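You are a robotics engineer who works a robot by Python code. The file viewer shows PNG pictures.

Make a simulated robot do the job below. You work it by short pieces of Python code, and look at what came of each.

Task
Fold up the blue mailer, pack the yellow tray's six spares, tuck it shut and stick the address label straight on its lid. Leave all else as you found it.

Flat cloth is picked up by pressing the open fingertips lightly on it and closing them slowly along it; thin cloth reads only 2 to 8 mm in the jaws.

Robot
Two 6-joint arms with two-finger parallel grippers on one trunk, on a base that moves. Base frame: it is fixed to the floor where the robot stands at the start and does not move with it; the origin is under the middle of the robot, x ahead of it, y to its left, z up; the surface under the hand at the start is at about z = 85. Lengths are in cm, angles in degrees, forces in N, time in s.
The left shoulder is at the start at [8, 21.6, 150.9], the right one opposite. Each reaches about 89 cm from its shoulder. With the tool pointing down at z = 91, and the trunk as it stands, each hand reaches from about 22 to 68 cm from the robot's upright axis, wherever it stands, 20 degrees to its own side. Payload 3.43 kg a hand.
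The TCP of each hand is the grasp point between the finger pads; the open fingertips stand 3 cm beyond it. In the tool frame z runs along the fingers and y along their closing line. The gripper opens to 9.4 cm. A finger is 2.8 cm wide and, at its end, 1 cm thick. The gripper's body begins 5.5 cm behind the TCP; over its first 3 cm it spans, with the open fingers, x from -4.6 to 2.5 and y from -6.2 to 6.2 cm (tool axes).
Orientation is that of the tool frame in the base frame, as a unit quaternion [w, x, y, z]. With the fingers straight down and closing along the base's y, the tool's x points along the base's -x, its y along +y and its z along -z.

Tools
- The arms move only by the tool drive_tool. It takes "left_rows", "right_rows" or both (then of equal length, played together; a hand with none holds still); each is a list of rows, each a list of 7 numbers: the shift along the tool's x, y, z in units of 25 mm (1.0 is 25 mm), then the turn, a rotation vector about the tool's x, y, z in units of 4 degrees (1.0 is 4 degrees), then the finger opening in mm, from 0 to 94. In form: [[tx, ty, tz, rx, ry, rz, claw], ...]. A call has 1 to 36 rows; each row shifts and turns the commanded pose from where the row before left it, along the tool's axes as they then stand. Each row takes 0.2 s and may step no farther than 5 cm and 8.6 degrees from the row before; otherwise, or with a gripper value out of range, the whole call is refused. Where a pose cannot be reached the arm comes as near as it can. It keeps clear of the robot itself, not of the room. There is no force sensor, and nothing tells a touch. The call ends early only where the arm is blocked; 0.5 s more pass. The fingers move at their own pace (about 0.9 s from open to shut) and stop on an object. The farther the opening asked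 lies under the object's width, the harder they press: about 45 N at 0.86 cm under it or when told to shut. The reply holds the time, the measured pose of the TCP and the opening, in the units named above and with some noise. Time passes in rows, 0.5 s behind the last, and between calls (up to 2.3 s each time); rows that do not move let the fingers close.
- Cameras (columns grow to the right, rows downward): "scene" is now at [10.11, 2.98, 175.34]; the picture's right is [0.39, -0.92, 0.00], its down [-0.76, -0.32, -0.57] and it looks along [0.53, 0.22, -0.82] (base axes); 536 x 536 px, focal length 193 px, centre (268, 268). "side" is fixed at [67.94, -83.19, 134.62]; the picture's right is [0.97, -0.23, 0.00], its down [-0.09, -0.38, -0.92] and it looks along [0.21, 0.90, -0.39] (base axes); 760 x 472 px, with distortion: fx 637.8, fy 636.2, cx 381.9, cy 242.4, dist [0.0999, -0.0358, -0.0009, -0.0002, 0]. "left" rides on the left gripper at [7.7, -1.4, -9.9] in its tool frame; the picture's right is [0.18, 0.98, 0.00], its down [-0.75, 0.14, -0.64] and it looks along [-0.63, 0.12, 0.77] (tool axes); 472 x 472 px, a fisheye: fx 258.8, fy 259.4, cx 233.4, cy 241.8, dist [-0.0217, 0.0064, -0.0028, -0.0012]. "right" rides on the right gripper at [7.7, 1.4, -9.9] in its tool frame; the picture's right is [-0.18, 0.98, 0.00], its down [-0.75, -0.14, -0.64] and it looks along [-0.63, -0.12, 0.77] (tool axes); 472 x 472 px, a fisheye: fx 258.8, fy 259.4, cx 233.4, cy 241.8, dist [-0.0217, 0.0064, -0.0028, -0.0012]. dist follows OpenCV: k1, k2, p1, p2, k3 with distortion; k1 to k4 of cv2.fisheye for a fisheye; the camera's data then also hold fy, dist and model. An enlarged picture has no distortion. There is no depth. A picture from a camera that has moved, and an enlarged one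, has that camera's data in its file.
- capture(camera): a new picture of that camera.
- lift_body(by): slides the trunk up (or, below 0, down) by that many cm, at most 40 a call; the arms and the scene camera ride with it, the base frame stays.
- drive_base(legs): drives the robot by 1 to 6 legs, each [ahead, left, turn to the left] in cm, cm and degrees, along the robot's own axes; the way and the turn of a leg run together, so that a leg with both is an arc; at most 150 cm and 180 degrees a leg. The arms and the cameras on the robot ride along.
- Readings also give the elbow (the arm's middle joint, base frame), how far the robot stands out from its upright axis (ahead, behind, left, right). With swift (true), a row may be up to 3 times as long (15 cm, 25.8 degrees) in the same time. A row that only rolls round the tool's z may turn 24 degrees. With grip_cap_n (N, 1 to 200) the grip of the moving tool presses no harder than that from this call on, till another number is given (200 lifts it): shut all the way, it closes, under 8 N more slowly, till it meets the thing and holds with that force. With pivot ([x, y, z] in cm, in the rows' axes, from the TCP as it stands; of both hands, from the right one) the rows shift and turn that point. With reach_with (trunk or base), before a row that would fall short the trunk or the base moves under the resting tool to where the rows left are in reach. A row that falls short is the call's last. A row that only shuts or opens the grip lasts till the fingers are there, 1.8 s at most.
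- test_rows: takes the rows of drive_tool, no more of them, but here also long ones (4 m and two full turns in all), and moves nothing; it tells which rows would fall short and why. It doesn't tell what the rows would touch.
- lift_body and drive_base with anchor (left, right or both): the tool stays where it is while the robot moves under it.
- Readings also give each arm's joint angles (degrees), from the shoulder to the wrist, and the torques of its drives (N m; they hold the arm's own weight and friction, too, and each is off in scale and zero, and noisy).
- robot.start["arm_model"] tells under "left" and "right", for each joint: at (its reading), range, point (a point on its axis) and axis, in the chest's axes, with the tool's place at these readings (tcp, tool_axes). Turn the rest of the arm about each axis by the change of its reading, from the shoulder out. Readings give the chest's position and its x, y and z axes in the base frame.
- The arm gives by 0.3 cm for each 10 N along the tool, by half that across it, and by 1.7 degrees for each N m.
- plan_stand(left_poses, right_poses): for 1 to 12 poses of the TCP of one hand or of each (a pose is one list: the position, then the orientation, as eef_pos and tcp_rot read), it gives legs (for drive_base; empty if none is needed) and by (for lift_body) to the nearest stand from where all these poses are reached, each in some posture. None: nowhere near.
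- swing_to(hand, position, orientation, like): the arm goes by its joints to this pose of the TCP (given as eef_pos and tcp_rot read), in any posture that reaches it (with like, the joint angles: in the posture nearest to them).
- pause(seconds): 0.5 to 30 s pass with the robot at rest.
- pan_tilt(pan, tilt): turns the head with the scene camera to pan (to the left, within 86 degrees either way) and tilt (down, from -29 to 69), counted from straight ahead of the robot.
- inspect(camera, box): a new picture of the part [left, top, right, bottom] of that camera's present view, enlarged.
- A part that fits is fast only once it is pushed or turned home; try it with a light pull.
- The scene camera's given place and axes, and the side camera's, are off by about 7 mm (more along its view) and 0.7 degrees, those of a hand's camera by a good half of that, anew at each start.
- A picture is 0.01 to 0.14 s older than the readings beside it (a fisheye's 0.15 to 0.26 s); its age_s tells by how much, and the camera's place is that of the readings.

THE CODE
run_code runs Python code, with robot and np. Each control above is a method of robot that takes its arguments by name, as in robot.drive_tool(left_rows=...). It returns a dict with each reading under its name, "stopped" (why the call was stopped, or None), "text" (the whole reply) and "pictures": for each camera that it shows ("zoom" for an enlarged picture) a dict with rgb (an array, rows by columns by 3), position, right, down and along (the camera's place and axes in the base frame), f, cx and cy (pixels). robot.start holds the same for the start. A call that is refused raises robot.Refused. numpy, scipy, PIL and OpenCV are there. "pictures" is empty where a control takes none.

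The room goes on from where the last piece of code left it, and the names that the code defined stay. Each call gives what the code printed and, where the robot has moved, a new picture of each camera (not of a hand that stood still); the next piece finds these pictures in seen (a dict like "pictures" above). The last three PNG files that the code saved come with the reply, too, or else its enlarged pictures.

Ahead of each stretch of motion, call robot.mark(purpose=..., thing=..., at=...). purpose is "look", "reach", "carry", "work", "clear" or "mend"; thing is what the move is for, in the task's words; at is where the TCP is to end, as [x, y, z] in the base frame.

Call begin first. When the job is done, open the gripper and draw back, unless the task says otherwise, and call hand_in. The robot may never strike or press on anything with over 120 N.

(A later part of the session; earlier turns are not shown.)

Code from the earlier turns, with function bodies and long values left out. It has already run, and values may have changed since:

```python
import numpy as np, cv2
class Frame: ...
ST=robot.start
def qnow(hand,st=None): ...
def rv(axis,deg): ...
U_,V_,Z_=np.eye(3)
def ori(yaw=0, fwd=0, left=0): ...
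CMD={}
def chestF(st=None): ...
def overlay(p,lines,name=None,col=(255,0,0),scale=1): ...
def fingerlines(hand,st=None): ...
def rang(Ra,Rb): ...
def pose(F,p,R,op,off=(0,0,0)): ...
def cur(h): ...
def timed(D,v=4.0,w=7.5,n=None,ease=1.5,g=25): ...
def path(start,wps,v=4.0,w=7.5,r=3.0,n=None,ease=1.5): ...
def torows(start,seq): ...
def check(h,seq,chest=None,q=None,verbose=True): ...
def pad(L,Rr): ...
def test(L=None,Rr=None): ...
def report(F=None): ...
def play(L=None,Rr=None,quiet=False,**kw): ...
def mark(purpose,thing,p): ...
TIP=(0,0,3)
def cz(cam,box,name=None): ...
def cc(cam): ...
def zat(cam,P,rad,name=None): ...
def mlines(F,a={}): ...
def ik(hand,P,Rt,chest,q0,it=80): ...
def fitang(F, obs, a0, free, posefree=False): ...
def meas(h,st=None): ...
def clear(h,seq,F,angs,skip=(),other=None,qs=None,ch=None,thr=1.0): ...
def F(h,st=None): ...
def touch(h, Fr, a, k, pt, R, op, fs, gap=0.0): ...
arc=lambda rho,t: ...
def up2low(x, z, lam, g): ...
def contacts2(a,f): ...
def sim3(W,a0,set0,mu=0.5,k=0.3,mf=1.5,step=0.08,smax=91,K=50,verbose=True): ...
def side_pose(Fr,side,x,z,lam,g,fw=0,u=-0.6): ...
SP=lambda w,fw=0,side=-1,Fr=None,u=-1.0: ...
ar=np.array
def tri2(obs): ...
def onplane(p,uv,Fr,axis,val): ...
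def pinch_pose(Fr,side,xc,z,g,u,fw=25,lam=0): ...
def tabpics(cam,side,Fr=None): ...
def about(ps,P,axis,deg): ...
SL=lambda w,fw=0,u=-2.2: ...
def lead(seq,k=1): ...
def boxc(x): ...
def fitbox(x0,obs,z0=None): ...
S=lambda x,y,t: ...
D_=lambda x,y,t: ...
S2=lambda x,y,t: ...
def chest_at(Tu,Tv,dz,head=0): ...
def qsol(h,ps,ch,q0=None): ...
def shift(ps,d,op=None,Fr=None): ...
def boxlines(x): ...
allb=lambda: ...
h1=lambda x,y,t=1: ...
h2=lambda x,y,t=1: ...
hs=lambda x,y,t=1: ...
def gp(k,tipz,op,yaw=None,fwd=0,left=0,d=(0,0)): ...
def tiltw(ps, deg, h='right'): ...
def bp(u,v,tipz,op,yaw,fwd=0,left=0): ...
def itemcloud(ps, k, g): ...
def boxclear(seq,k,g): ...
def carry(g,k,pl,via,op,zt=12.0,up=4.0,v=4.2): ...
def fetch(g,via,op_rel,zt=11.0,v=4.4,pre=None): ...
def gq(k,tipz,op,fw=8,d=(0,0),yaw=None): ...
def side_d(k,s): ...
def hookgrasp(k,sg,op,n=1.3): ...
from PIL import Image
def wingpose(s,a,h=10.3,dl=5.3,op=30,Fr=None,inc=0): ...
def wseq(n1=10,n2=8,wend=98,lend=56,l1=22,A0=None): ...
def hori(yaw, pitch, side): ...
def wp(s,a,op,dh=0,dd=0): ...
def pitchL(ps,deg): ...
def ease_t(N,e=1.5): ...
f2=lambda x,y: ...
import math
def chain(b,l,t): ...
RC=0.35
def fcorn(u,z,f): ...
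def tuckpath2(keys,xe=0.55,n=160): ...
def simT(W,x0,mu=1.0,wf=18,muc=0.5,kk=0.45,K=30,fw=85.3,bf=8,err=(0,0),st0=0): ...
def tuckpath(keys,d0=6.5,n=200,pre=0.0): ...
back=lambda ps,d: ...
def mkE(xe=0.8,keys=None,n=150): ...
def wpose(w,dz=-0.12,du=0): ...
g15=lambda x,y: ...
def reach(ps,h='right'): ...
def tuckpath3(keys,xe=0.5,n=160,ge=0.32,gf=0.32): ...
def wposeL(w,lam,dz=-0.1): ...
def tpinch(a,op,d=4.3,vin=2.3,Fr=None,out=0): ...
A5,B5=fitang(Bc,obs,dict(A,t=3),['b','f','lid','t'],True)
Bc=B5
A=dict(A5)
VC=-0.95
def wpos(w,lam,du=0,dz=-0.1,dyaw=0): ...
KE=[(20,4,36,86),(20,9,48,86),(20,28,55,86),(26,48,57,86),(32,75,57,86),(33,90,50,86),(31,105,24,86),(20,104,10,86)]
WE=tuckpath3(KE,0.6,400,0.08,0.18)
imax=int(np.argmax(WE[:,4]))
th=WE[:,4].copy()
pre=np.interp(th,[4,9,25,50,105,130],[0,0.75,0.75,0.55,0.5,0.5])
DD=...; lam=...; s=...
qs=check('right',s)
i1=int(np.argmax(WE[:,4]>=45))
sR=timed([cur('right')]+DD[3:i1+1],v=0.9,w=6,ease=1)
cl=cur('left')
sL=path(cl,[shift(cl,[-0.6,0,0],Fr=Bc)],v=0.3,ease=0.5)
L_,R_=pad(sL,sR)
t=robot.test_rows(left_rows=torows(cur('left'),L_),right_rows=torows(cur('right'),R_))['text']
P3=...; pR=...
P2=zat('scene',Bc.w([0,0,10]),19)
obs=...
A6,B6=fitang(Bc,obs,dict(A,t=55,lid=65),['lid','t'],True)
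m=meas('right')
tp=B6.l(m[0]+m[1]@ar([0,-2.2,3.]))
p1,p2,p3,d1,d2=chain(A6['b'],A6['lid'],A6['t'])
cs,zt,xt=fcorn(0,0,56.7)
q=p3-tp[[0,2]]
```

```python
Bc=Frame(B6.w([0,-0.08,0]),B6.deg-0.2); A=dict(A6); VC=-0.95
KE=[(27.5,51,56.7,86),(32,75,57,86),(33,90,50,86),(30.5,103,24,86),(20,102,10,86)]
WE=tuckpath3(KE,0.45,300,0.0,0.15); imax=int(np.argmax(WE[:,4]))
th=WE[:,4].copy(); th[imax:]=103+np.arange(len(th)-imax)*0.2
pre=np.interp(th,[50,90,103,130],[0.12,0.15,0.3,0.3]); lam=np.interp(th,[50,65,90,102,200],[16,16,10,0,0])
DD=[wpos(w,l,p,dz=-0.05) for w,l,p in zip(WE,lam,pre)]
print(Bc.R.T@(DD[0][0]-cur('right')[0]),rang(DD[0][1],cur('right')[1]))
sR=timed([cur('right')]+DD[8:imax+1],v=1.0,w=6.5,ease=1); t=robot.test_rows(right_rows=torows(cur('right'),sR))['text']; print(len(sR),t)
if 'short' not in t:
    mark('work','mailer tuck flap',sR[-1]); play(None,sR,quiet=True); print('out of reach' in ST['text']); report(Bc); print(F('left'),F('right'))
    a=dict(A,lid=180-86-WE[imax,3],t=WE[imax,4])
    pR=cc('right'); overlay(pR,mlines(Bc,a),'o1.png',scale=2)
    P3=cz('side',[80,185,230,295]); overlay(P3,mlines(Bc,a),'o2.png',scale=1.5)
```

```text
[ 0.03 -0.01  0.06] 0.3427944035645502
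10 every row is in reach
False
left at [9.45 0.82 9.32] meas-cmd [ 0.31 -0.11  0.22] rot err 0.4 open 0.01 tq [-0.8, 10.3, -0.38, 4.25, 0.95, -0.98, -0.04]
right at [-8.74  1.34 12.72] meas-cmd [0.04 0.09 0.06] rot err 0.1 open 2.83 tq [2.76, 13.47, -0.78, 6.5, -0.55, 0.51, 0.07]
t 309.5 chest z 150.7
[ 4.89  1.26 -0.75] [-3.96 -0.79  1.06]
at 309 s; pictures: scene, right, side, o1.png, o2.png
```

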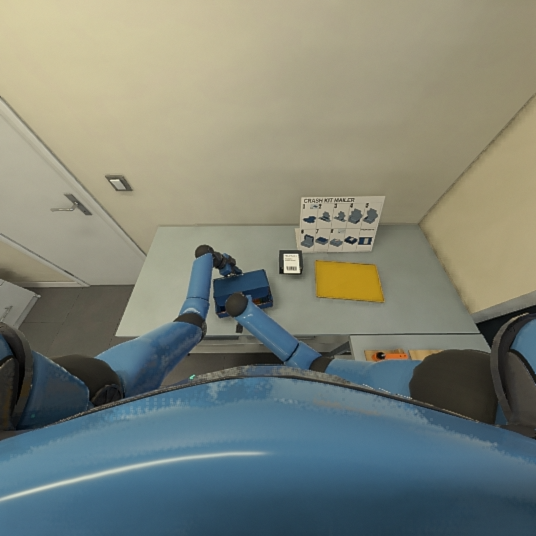

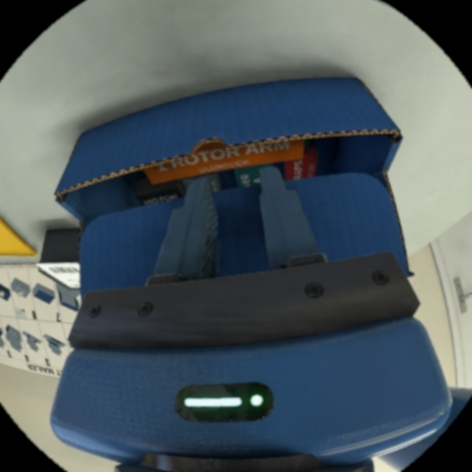

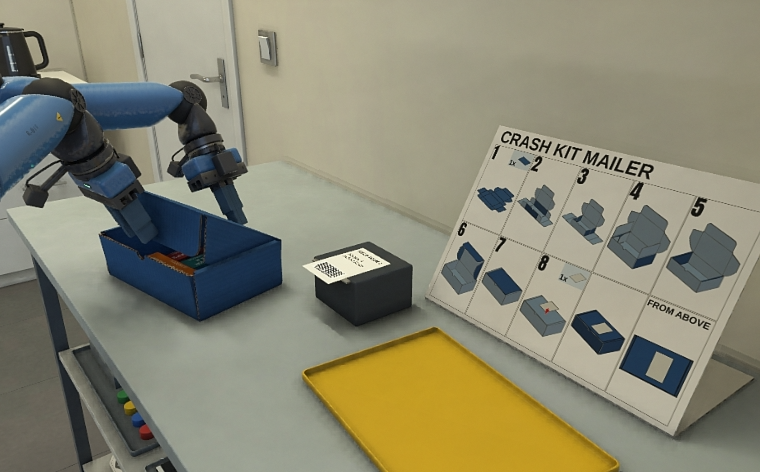

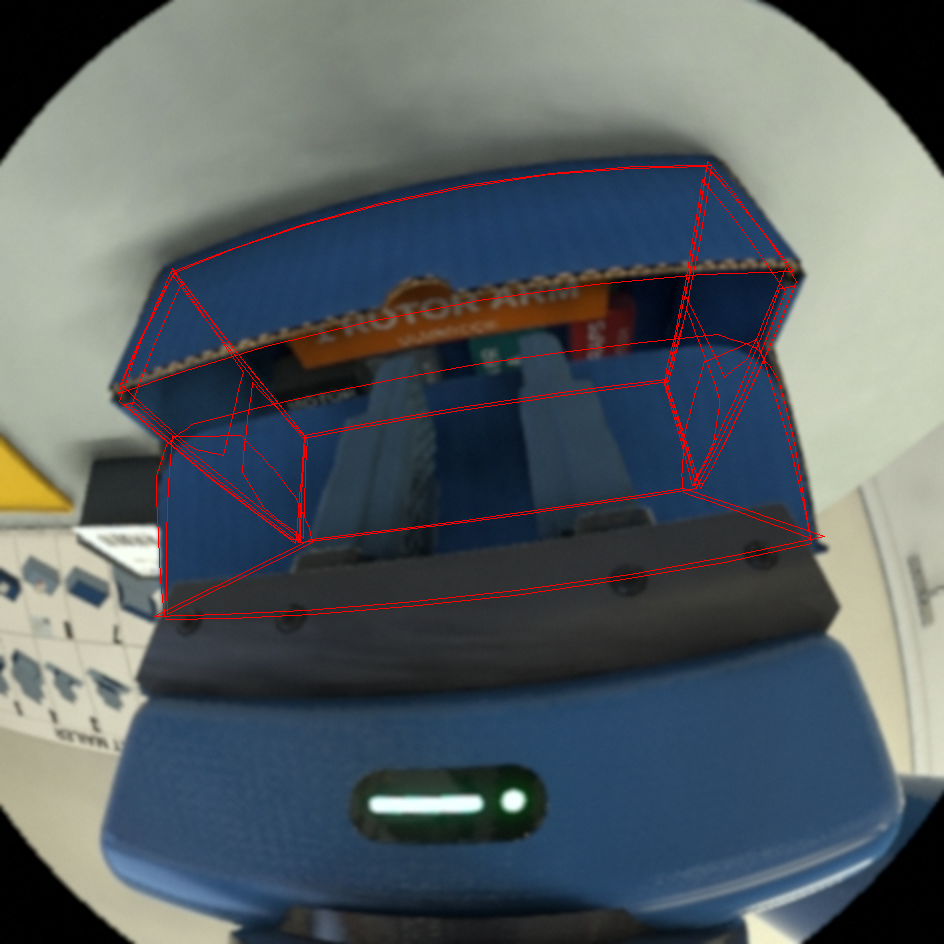

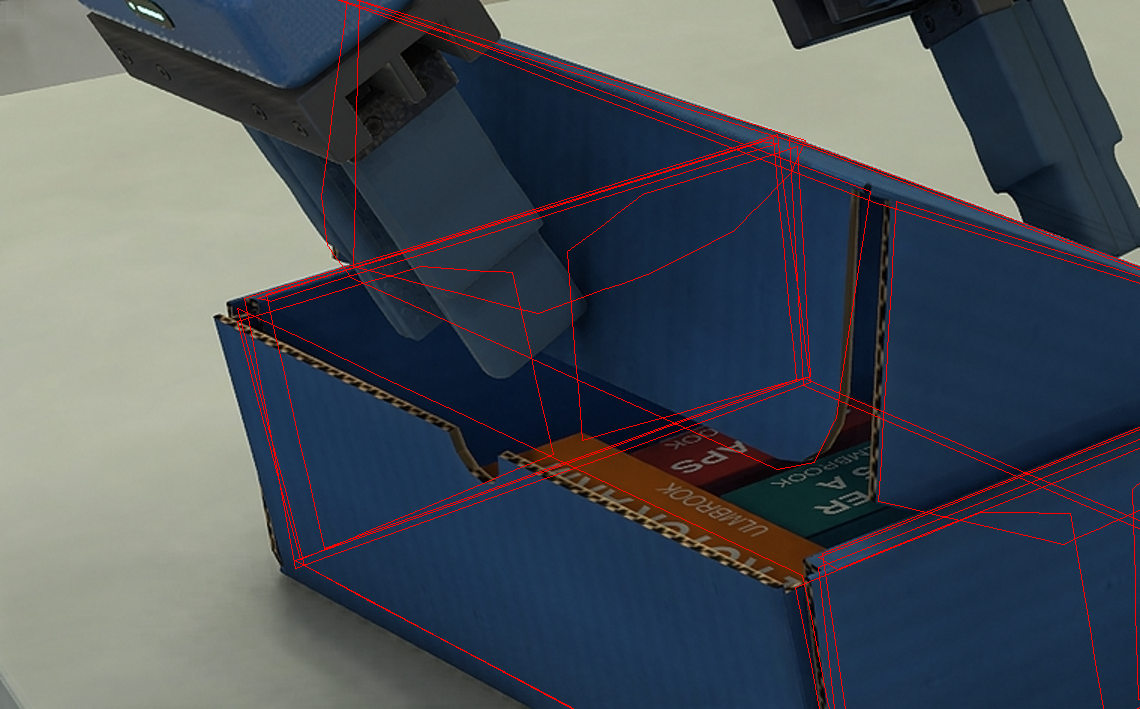

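```python
obs=[(P3,'lid',(31.9,-11.8,-0.15),g15(867,188)),(P3,'t',(39.05,-9.4,-0.15),g15(788,462)),(P3,'f',(-16,-12.5,-0.15),g15(802,590)),(P3,'f',(-8.2,12.5,-0.15),g15(280,566)),(P3,'f',(-16,12.5,-0.15),g15(217,319)),
 (pR,'lid',(31.9,11.8,-0.15),f2(826,549)),(pR,'t',(39.05,-9.4,-0.15),f2(200,428)),(pR,'t',(39.05,9.4,-0.15),f2(715,344)),
 (pR,'f',(-16,12.5,-0.15),f2(797,263)),(pR,'f',(-16,-12.5,-0.15),f2(113,388)),(pR,'f',(-8.2,12.5,-0.15),f2(711,157)),(pR,'f',(-8.2,-12.5,-0.15),f2(166,267))]
A7,B7=fitang(Bc,obs,dict(A,t=105,lid=63),['lid','t','f'],True); print(Bc.l(B7.o),B7.deg-Bc.deg,'phi',180-A7['b']-A7['lid'])
m=meas('right'); tp=B7.l(m[0]+m[1]@TIP); p1,p2,p3,d1,d2=chain(A7['b'],A7['lid'],A7['t']); cs,zt,xt=fcorn(tp[0],tp[2],24); print(tp,'d',(cs[1]-p2)@d2,'gap',(cs[1]-p2)@ar([d2[1],-d2[0]])-RC,'tip',p3,'crease',p2)
overlay(pR,mlines(B7,A7),'o1.png',scale=2); overlay(P3,mlines(B7,A7)+fingerlines('right'),'o2.png',scale=1.5)
```

```text
{'b': 86.0, 'lid': 62.6, 'wL': 90.0, 'f': 86.6, 'efR': 90.0, 'efL': 92.0, 'ebL': 90.0, 'ebR': 90.0, 'sR': 89.0, 'rR': 83.0, 'iR': 97.0, 'iL': 97.0, 'sL': 89.0, 'rL': 83.0, 'wR': 90.0, 't': 110.1} T [ -6.01 -25.36   0.31] 37.4 res [ 0.09  0.04  0.06 -0.02 -0.32 -0.2   0.15  0.22  0.11 -0.15  0.22 -0.14 -0.13  0.13  0.07 -0.03 -0.   -0.05 -0.04  0.   -0.15 -0.07  0.21 -0.1 ]
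[-0.4   0.02  0.  ] 0.1884231678522923 phi 31.418022116318802
[-7.13  1.33  9.98] d 5.386859359141184 gap 0.09014954360313882 tip [-6.23  8.91] crease [-4.82 15.92]
at 309 s; pictures: o1.png, o2.png
```

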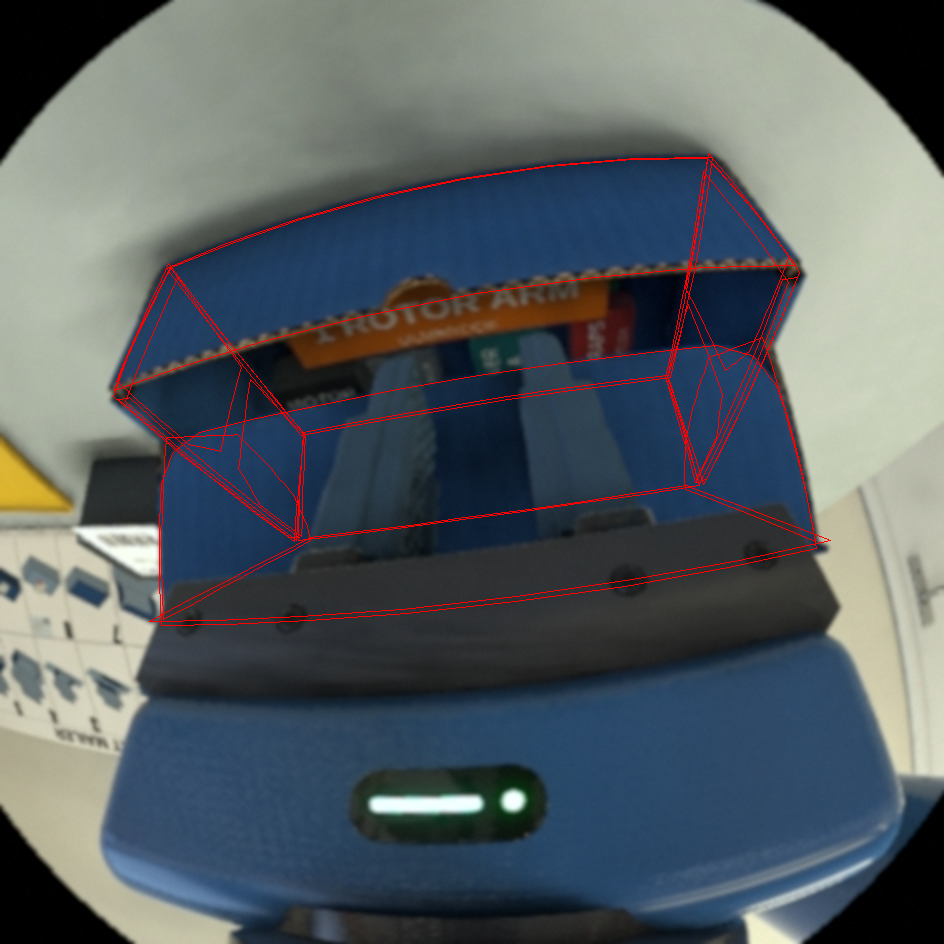

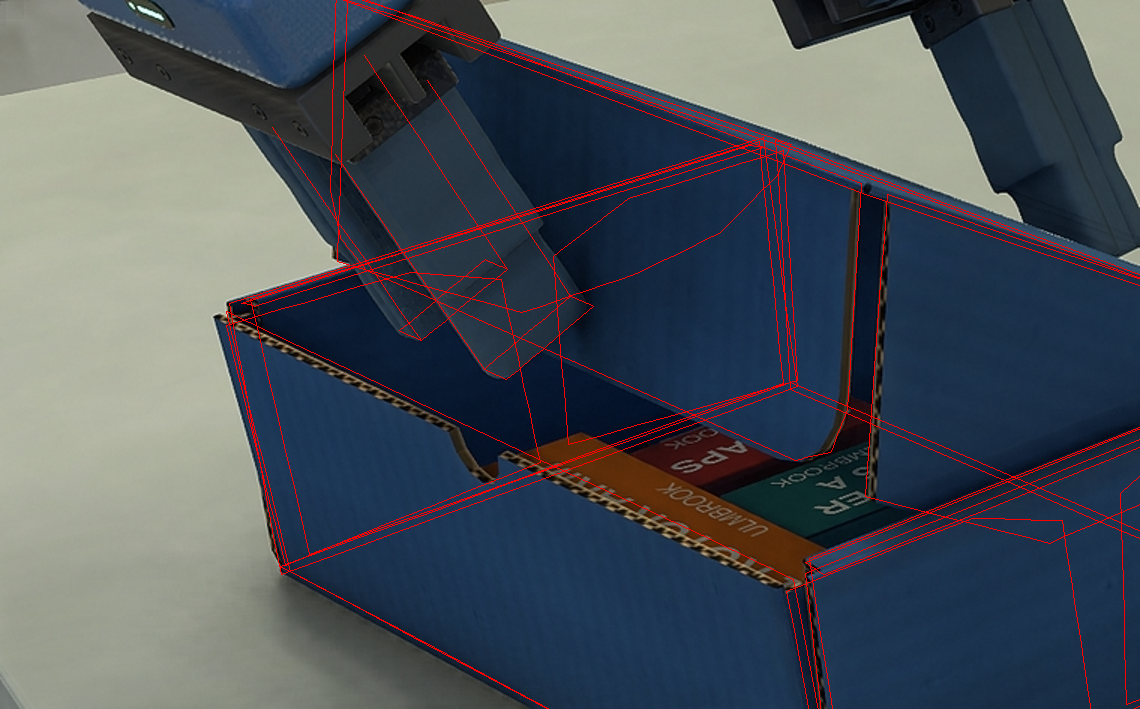

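```python
Bc=B7; A=dict(A7)
def facepath(keys,d0=5.39,g=0.09,n=40):
    K=np.array(keys,float); s=np.r_[0,np.cumsum(np.abs(np.diff(K[:,0]))*2.2+np.abs(np.diff(K[:,1])))]; out=[]; rel0=None
    for x in np.linspace(0,s[-1],n):
        ph,t,f=[np.interp(x,s,K[:,i]) for i in range(3)]
        p1,p2,p3,d1,d2=chain(86,180-ph-86,t); no=ar([d2[1],-d2[0]]); rel=t-ph-f; rel0=rel if rel0 is None else rel0
        dd=d0-RC*math.radians(rel-rel0); cs,zt,xt=fcorn(0,0,f); c=p2+d2*dd+no*(g+RC)-cs[1]
        fb=ar([-8.2,-0.15]); fd=ar([-math.cos(math.radians(86)),math.sin(math.radians(86))]); top=fb+7.8*fd; fn=ar([fd[1],-fd[0]])
        q=top-c; a_=abs(q@xt)-(1.4-RC); b_=q@zt+RC; dist=np.hypot(max(a_,0),max(b_,0))-RC
        out.append((c[0],c[1],f,ph,t,(p3-fb)@fn-0.3,7.65-p3[1],dist))
    return np.array(out)
WF=facepath([(31.4,110,24),(25,101,22),(19.2,89.5,20)]); print(WF[[0,10,20,30,35,39]].round(2))
WF=facepath([(31.4,110,24),(25,101,22),(18.6,89.5,20)]); print(WF[[35,39]].round(2))
```

```text
[[ -7.14   9.97  24.    31.4  110.     2.29  -1.26   1.94]
 [ -7.74   9.21  22.95  28.03 105.27   1.6   -0.48   1.15]
 [ -8.3    8.44  21.9   24.71 100.43   0.96   0.3    0.59]
 [ -8.89   7.8   20.9   21.81  94.68   0.25   0.94   0.21]
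 [ -9.16   7.48  20.4   20.36  91.8   -0.08   1.27   0.  ]
 [ -9.38   7.22  20.    19.2   89.5   -0.34   1.52  -0.17]]
[[-9.17  7.33 20.39 19.85 91.74 -0.09  1.42 -0.13]
 [-9.38  7.04 20.   18.6  89.5  -0.34  1.7  -0.33]]
at 309 s; pictures: none, as the robot has not moved
```

```python
WF=facepath([(31.4,110,24),(25,102,21),(20.4,94.3,17)]); print(WF[[20,39]].round(2))
m=meas('right'); off=m[0]-cur('right')[0]; vv=Bc.l(m[0]+m[1]@TIP)[1]
DD=[bp(w[0],vv,w[1],28,0,w[2]) for w in WF]; DD=[(p-off,R,o) for p,R,o in DD]
sR=timed([cur('right')]+DD[3:],v=0.9,w=6,ease=1); t=robot.test_rows(right_rows=torows(cur('right'),sR))['text']; print(len(sR),t)
if 'short' not in t:
    mark('work','mailer tuck flap',sR[-1]); play(None,sR,quiet=True); report(Bc); print(F('left'),F('right'))
    a=dict(A,lid=180-86-WF[-1,3],t=WF[-1,4])
    pR=cc('right'); overlay(pR,mlines(Bc,a),'o1.png',scale=2)
    P3=cz('side',[80,185,230,295],'f3.png'); overlay(P3,mlines(Bc,a),'o2.png',scale=1.5)
```

```text
[[ -8.09   8.61  21.22  25.47 102.59   1.23   0.15   0.68]
 [ -8.97   7.49  17.    20.4   94.3    0.21   1.35  -0.07]]
5 every row is in reach
left at [9.78 0.75 9.29] meas-cmd [ 0.25 -0.13  0.19] rot err 0.2 open 0.01 tq [-0.06, 10.79, -0.06, 4.31, 0.72, -0.71, -0.05]
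right at [-9.69  1.28 10.68] meas-cmd [0.2  0.03 0.38] rot err 0.5 open 2.83 tq [1.55, 9.49, -0.77, 4.88, -0.11, -0.37, 0.22]
t 310.8 chest z 150.71
[ 3.77  0.06 -0.27] [0.51 1.04 3.65]
at 311 s; pictures: scene, right, side, o1.png, f3.png, o2.png
```

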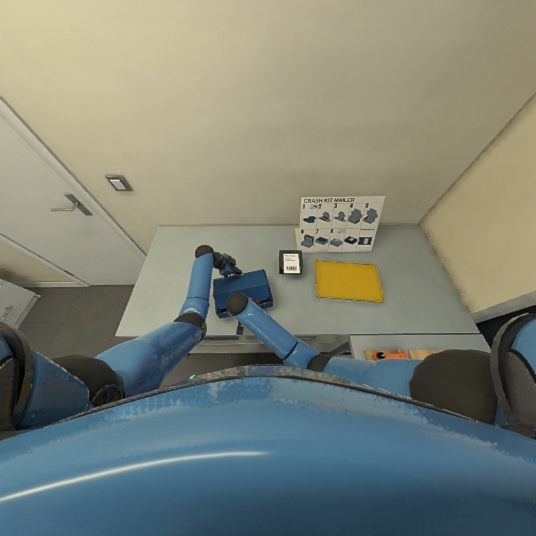

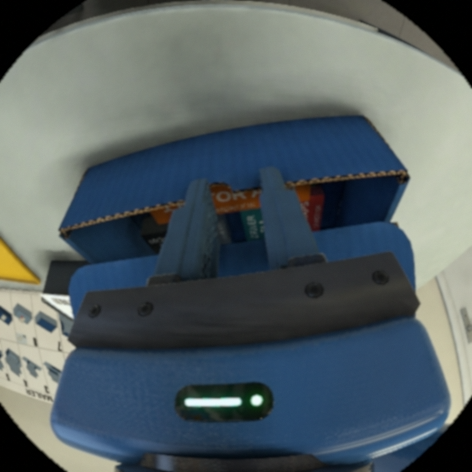

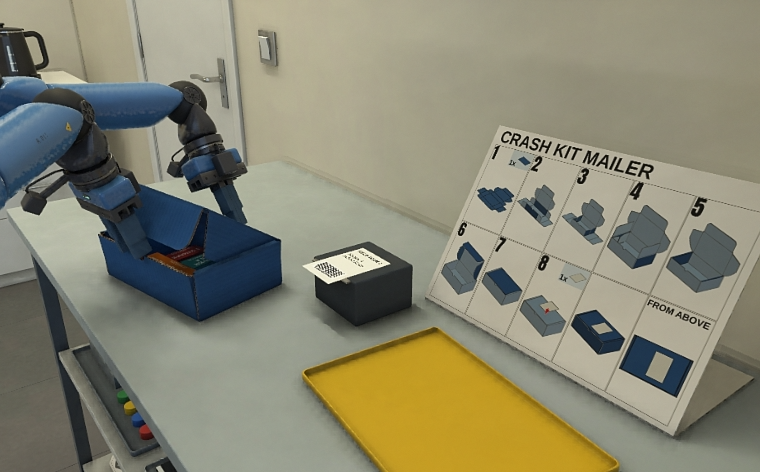

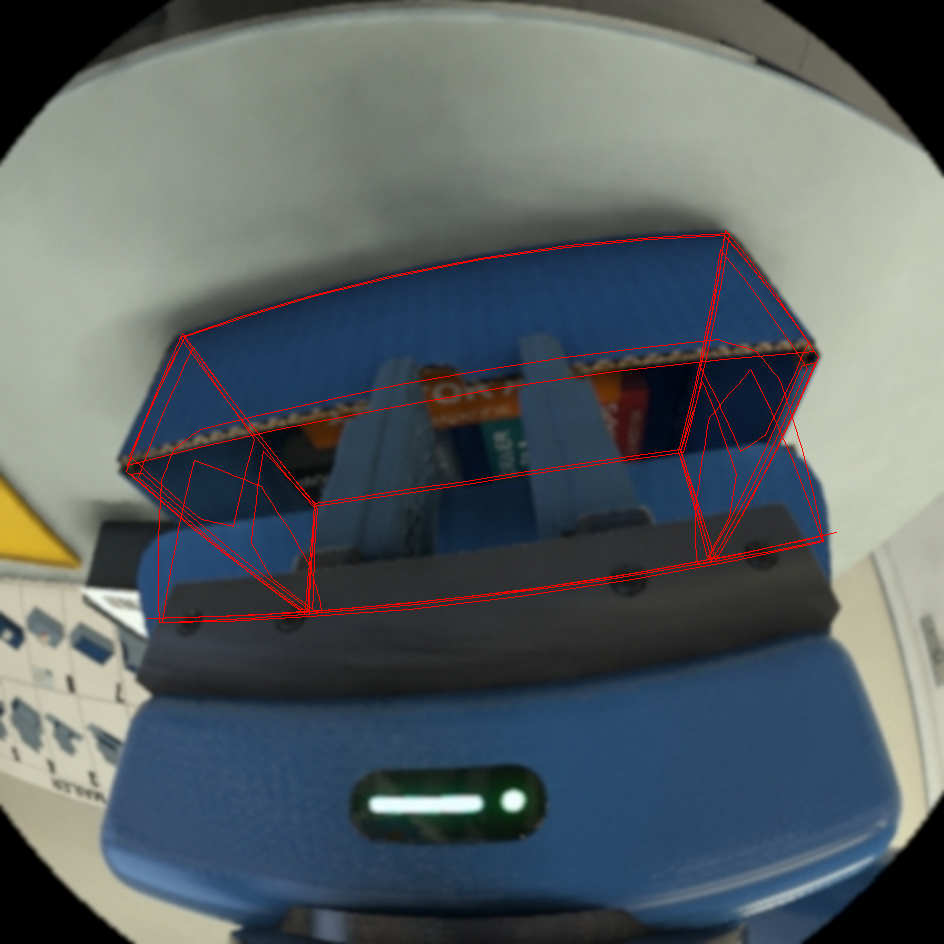

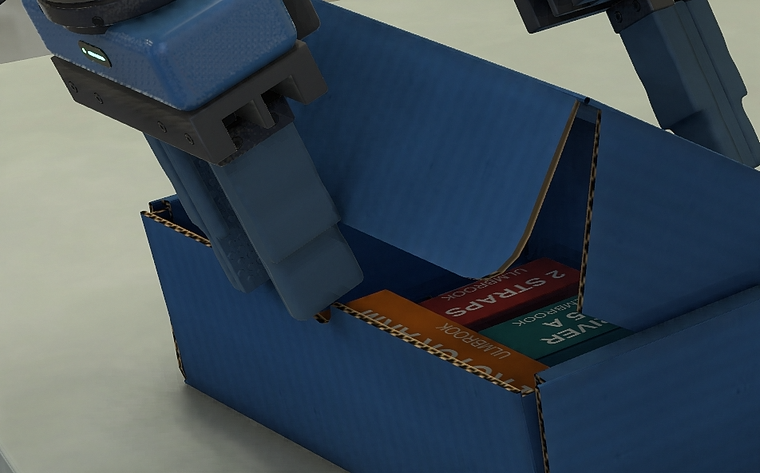

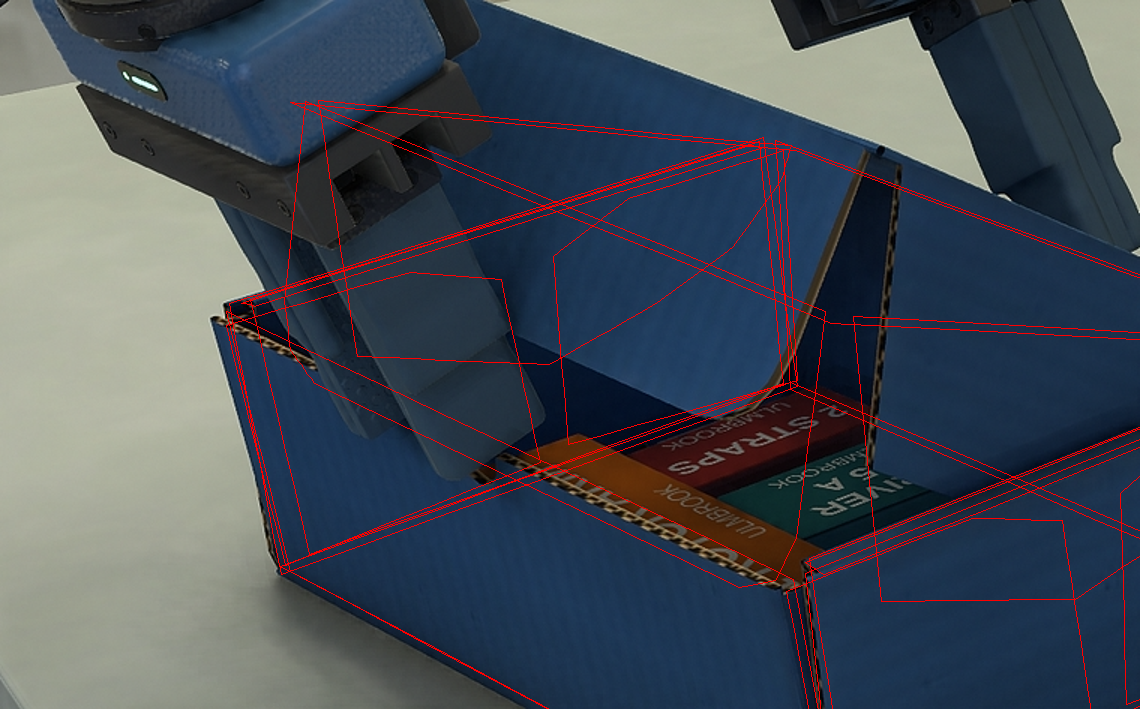

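```python
obs=[(P3,'lid',(31.9,-11.8,-0.15),(586,101)),(P3,'t',(39.05,-9.4,-0.15),(482,279)),(P3,'wR',(28.8,-18.55,-0.15),(581,314)),(P3,'f',(-16,-12.5,-0.15),(533,394)),(P3,'f',(-8.2,12.5,-0.15),(185,379)),(P3,'f',(-16,12.5,-0.15),(142,213)),
 (pR,'t',(39.05,-9.4,-0.15),f2(185,530)),(pR,'t',(39.05,9.4,-0.15),f2(755,446)),
 (pR,'f',(-16,12.5,-0.15),f2(815,346)),(pR,'f',(-16,-12.5,-0.15),f2(123,462)),(pR,'f',(-8.2,12.5,-0.15),f2(727,235)),(pR,'f',(-8.2,-12.5,-0.15),f2(180,336))]
A8,B8=fitang(Bc,obs,dict(A,t=95,lid=59),['lid','t','f'],True); print(Bc.l(B8.o),B8.deg-Bc.deg,'phi',180-A8['b']-A8['lid'])
m=meas('right'); tp=B8.l(m[0]+m[1]@TIP); p1,p2,p3,d1,d2=chain(A8['b'],A8['lid'],A8['t']); cs,zt,xt=fcorn(tp[0],tp[2],17); q=p3-tp[[0,2]]; print(tp,'tip in tool x,z',q@xt,q@zt,'tip',p3,'crease',p2,'corner',cs[1])
overlay(pR,mlines(B8,A8),'o1.png',scale=2); overlay(P3,mlines(B8,A8)+fingerlines('right'),'o2.png',scale=1.5)
zat('side',B8.w([-8,0,9.5]),3.5,'z1.png')
```

```text
{'b': 86.0, 'lid': 59.3, 'wL': 90.0, 'f': 86.1, 'efR': 90.0, 'efL': 92.0, 'ebL': 90.0, 'ebR': 90.0, 'sR': 89.0, 'rR': 83.0, 'iR': 97.0, 'iL': 97.0, 'sL': 89.0, 'rL': 83.0, 'wR': 90.0, 't': 97.2} T [ -6.04 -25.38   0.31] 37.5 res [ 0.16  0.01  0.24  0.13 -0.08 -0.16 -0.32 -0.18  0.17  0.16  0.09 -0.12 -0.15 -0.01  0.2  -0.08  0.04 -0.04  0.01 -0.01 -0.12 -0.18  0.18 -0.06]
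[-0.03 -0.01  0.  ] 0.13531796475721336 phi 34.74057998466933
[-8.76  1.32  7.82] tip in tool x,z -1.824569100132259 -2.090218230899389 tip [-7.63 10.35] crease [-4.32 16.69] corner [-7.86  8.46]
at 311 s; pictures: o1.png, o2.png, z1.png
```

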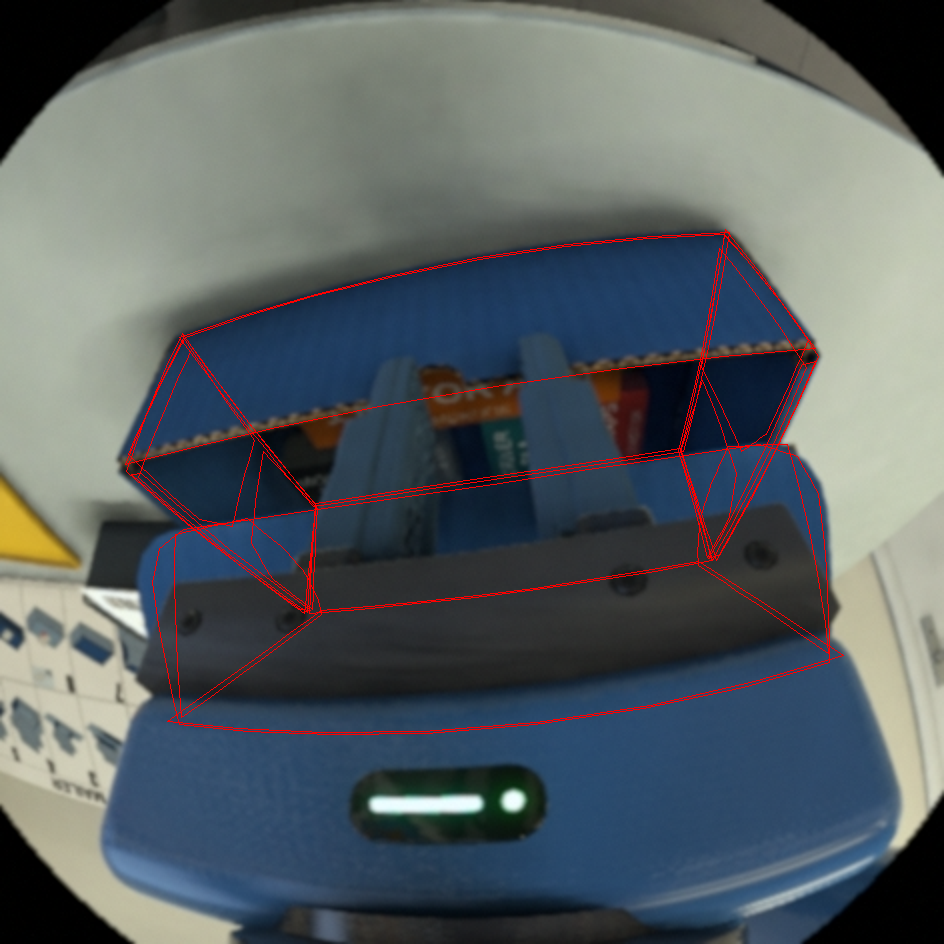

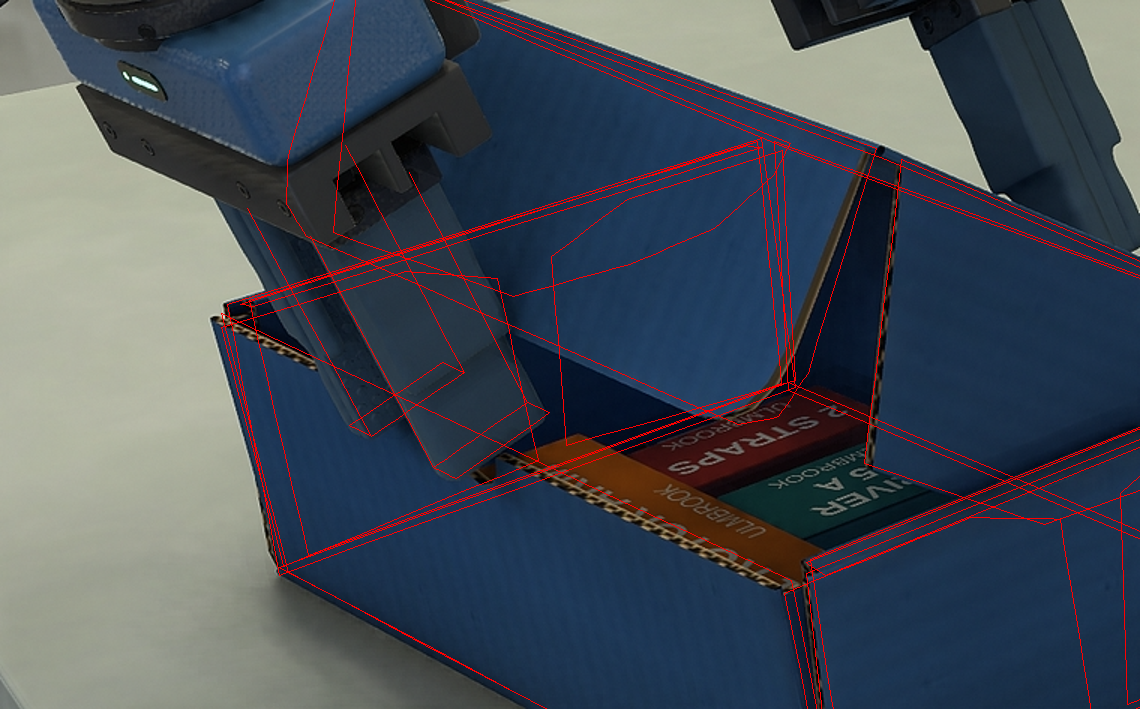

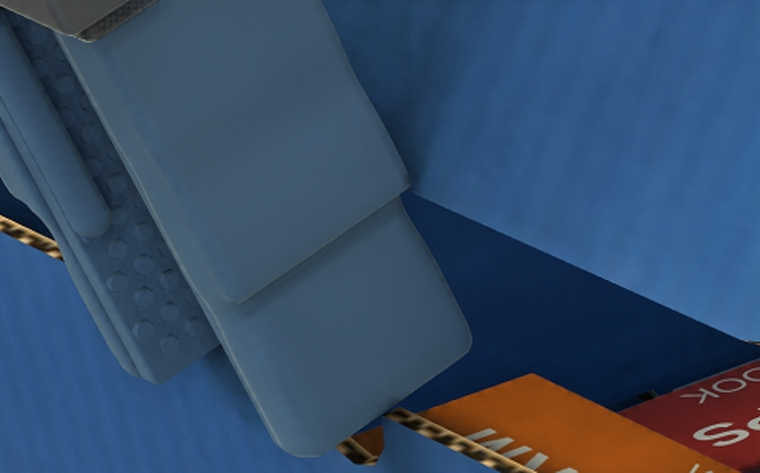

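```python
Bc=B8; A=dict(A8); A['t']=96
cR=cur('right'); piv=Bc.w([-8.75,1.3,7.7])
gR=shift(about(cR,piv,Bc.R[:,1],8),[0,0,-0.4]); print(Bc.R.T@gR[1][:,2])
RL=ori(-90,0,-34); HP=9.6; VL=6.0
def lidpose(ph,gap=0.1,hp=None):
    a=dict(A,lid=180-A['b']-ph,t=96); return touch('left',Bc,a,'lid',(16+(hp or HP),VL),RL,0,-1,gap)
for fs in (1,-1): print(fs,Bc.R.T@(Bc.R@RL@ar([0,fs,0.])))
l0=lidpose(34.7,0.5); print(Bc.l(l0[0]+l0[1]@TIP))
c=cur('left')
wps=[shift(c,[1.2,0.3,3.2],Fr=Bc),bp(8.0,2.0,13.0,0,-90,0,-32),shift(l0,[1.0,-0.3,1.3],Fr=Bc),l0]
s1=path(c,wps,v=3.2,w=8,r=2,ease=1.5)
phs=34.7+(13-34.7)*ease_t(6,1); s2=[lidpose(p,-0.05) for p in phs]
angs=[A]*len(s1)+[dict(A,lid=180-A['b']-p,t=98) for p in phs]
qs=check('left',s1+s2); qR=ik('right',gR[0],gR[1],chestF(),qnow('right'))[0]
clear('left',s1+s2,Bc,angs,qs=qs,other=([gR],[qR]),thr=1.5)
clear('right',[gR]*len(angs),Bc,angs,qs=[qR]*len(angs),other=(s1+s2,qs),thr=1.5)
print([Bc.l(p+R@TIP).round(1) for p,R,o in s1+s2])
test(s1+s2,path(cR,[gR],v=0.3,w=3,ease=1))
```

```text
[ 0.16 -0.   -0.99]
1 [ 1.  0. -0.]
-1 [-1. -0.  0.]
[ 2.2   6.   14.32]
left rows 13 ik err 0.01 margin 13 jump 8 lowest(elbow/wrist/cam) 12.7 q end [ 13.   4.  94.  34. -96. -86.]
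left clearance {('b', 'tip+'): (1.1, 0), ('b', 'tip-'): (-0.0, 0), ('b', 'fin-'): (1.4, 0), ('lid', 'tip+'): (0.1, 12), ('lid', 'tip-'): (-0.0, 12), ('lid', 'fin-'): (1.0, 0), 'bench': (7.0, 0), 'other hand': (3.4, 0)}
right clearance {('f', 'tip+'): (-0.5, 0), ('f', 'tip-'): (-0.6, 0), ('t', 'tip+'): (-0.1, 8), ('t', 'fin+'): (0.1, 6), ('t', 'tip-'): (-0.1, 8), ('t', 'fin-'): (0.1, 6), 'bench': (7.2, 12), 'other hand': (3.7, 12), ('lid', 'fin+'): (1.2, 12), ('lid', 'fin-'): (1.2, 12)}
[array([ 9.9, -0.5,  7.4]), array([10.3, -0. ,  9.9]), array([ 8.8,  1.3, 12. ]), array([ 6.9,  2.8, 13.6]), array([ 4.9,  4.4, 14.7]), array([ 2.8,  5.8, 15.1]), array([ 2.2,  6. , 14.3]), array([ 1.5,  6. , 13.4]), array([ 1.1,  6. , 12.8]), array([ 0.7,  6. , 12.1]), array([ 0.4,  6. , 11.4]), array([ 0.1,  6. , 10.7]), array([ 0. ,  6. , 10.4])]
every row is in reach
at 311 s; pictures: scene, side
```

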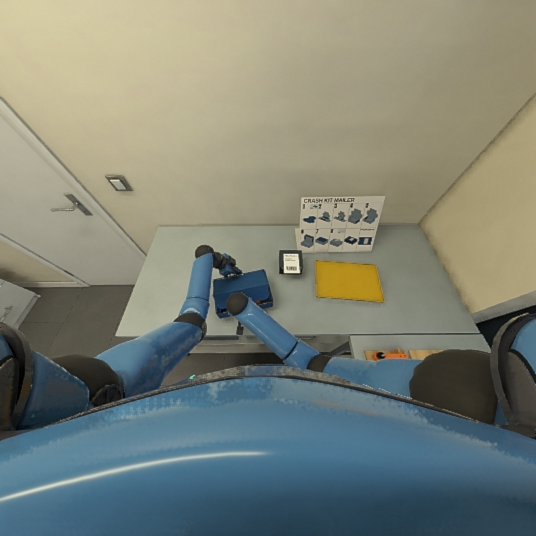

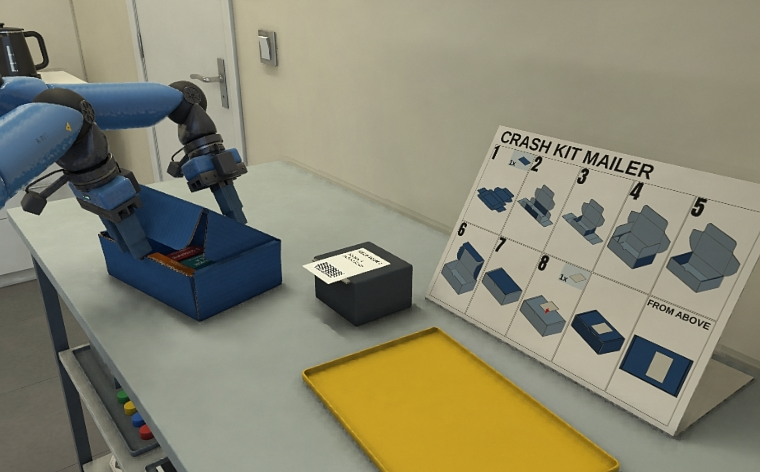

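```python
sR=path(cR,[gR],v=0.3,w=4,ease=0.5); sL=[cur('left')]*(len(sR)-1)+s1
mark('mend','mailer lid',l0); play(sL,sR,quiet=True); print('out of reach' in ST['text']); report(Bc); print(F('left'),F('right'))
pR=cc('right'); overlay(pR,mlines(Bc,dict(A,t=98)),'o1.png',scale=2)
P3=cz('side',[80,175,245,295]); overlay(P3,mlines(Bc,dict(A,t=98)),'o2.png',scale=1.5)
```

```text
False
left at [ 2.22  7.48 16.9 ] meas-cmd [ 0.02 -0.19  0.09] rot err 0.3 open 0.01 tq [0.29, 9.62, -0.13, 5.1, 0.91, 0.2, -0.1]
right at [-9.27  1.14 10.55] meas-cmd [ 0.21 -0.14  0.53] rot err 0.6 open 2.83 tq [0.99, 9.49, -0.79, 2.93, 0.34, -0.01, 0.17]
t 313.7 chest z 150.63
[-0.38  0.13 -0.15] [-0.64 -1.99 10.78]
at 314 s; pictures: scene, right, left, side, o1.png, o2.png
```

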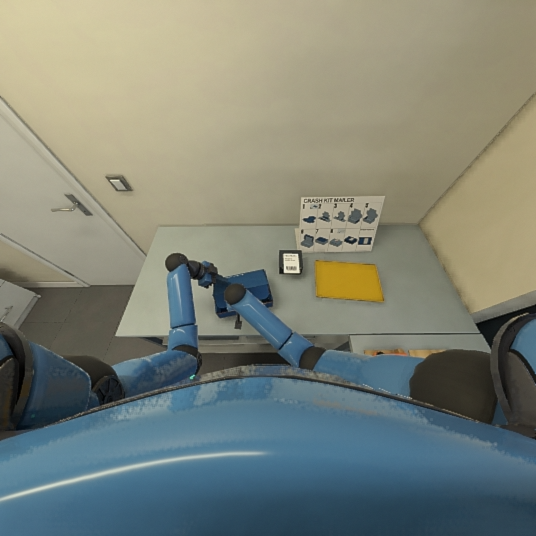

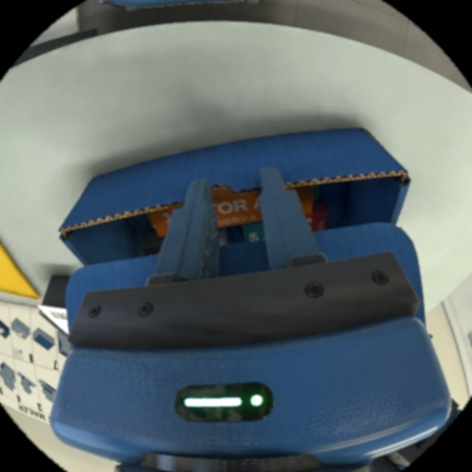

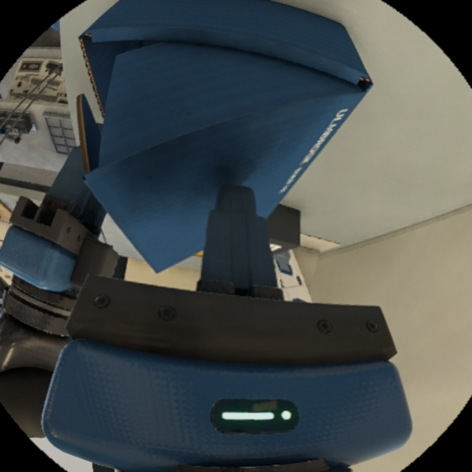

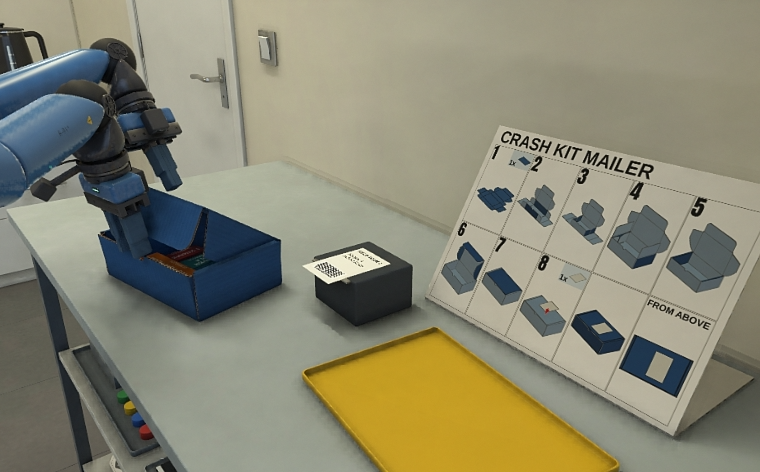

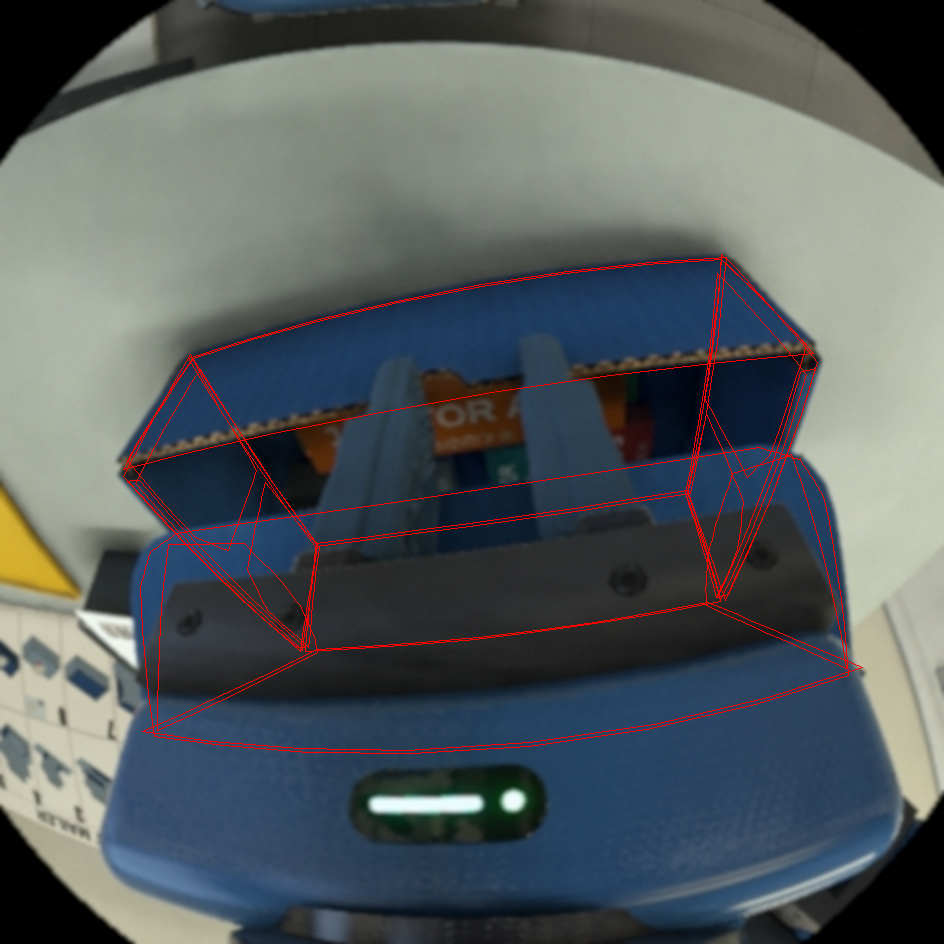

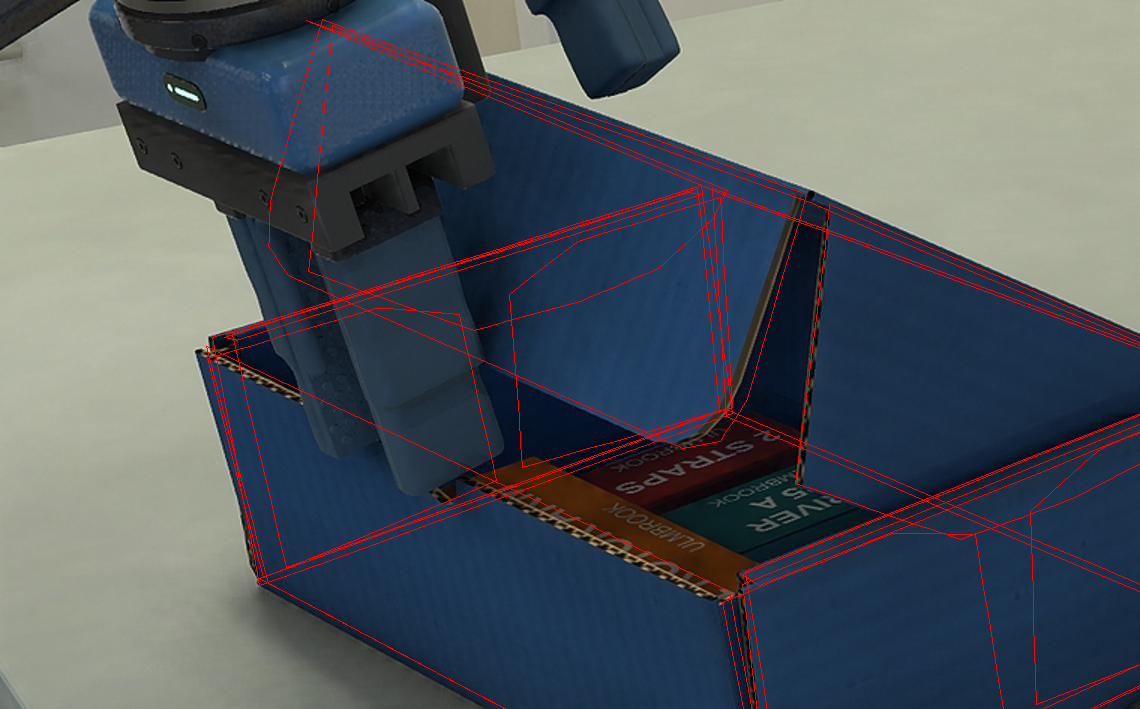

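```python
phs=34.7+(11-34.7)*ease_t(7,1); s2=[lidpose(p,-0.05) for p in phs]
mark('work','mailer lid',s2[-1]); play(s2,None,quiet=True); print('out of reach' in ST['text']); report(Bc); print(F('left'),F('right'))
a=dict(A,lid=180-86-13,t=98)
pR=cc('right'); overlay(pR,mlines(Bc,a),'o1.png',scale=2)
P3=cz('side',[80,195,245,315],'f3.png'); overlay(P3,mlines(Bc,a),'o2.png',scale=1.5)
```

```text
False
left at [ 0.11  7.54 12.59] meas-cmd [ 0.17 -0.14  0.05] rot err 0.3 open 0.01 tq [-0.41, 7.59, -0.1, 3.84, 0.77, -0.41, -0.02]
right at [-9.29  1.15 10.55] meas-cmd [ 0.19 -0.13  0.53] rot err 0.6 open 2.83 tq [1.35, 9.85, -0.76, 2.82, 0.24, 0.13, 0.14]
t 315.6 chest z 150.63
[1.03 1.4  2.12] [-1.71 -2.17 11.41]
at 316 s; pictures: scene, left, side, o1.png, f3.png, o2.png
```

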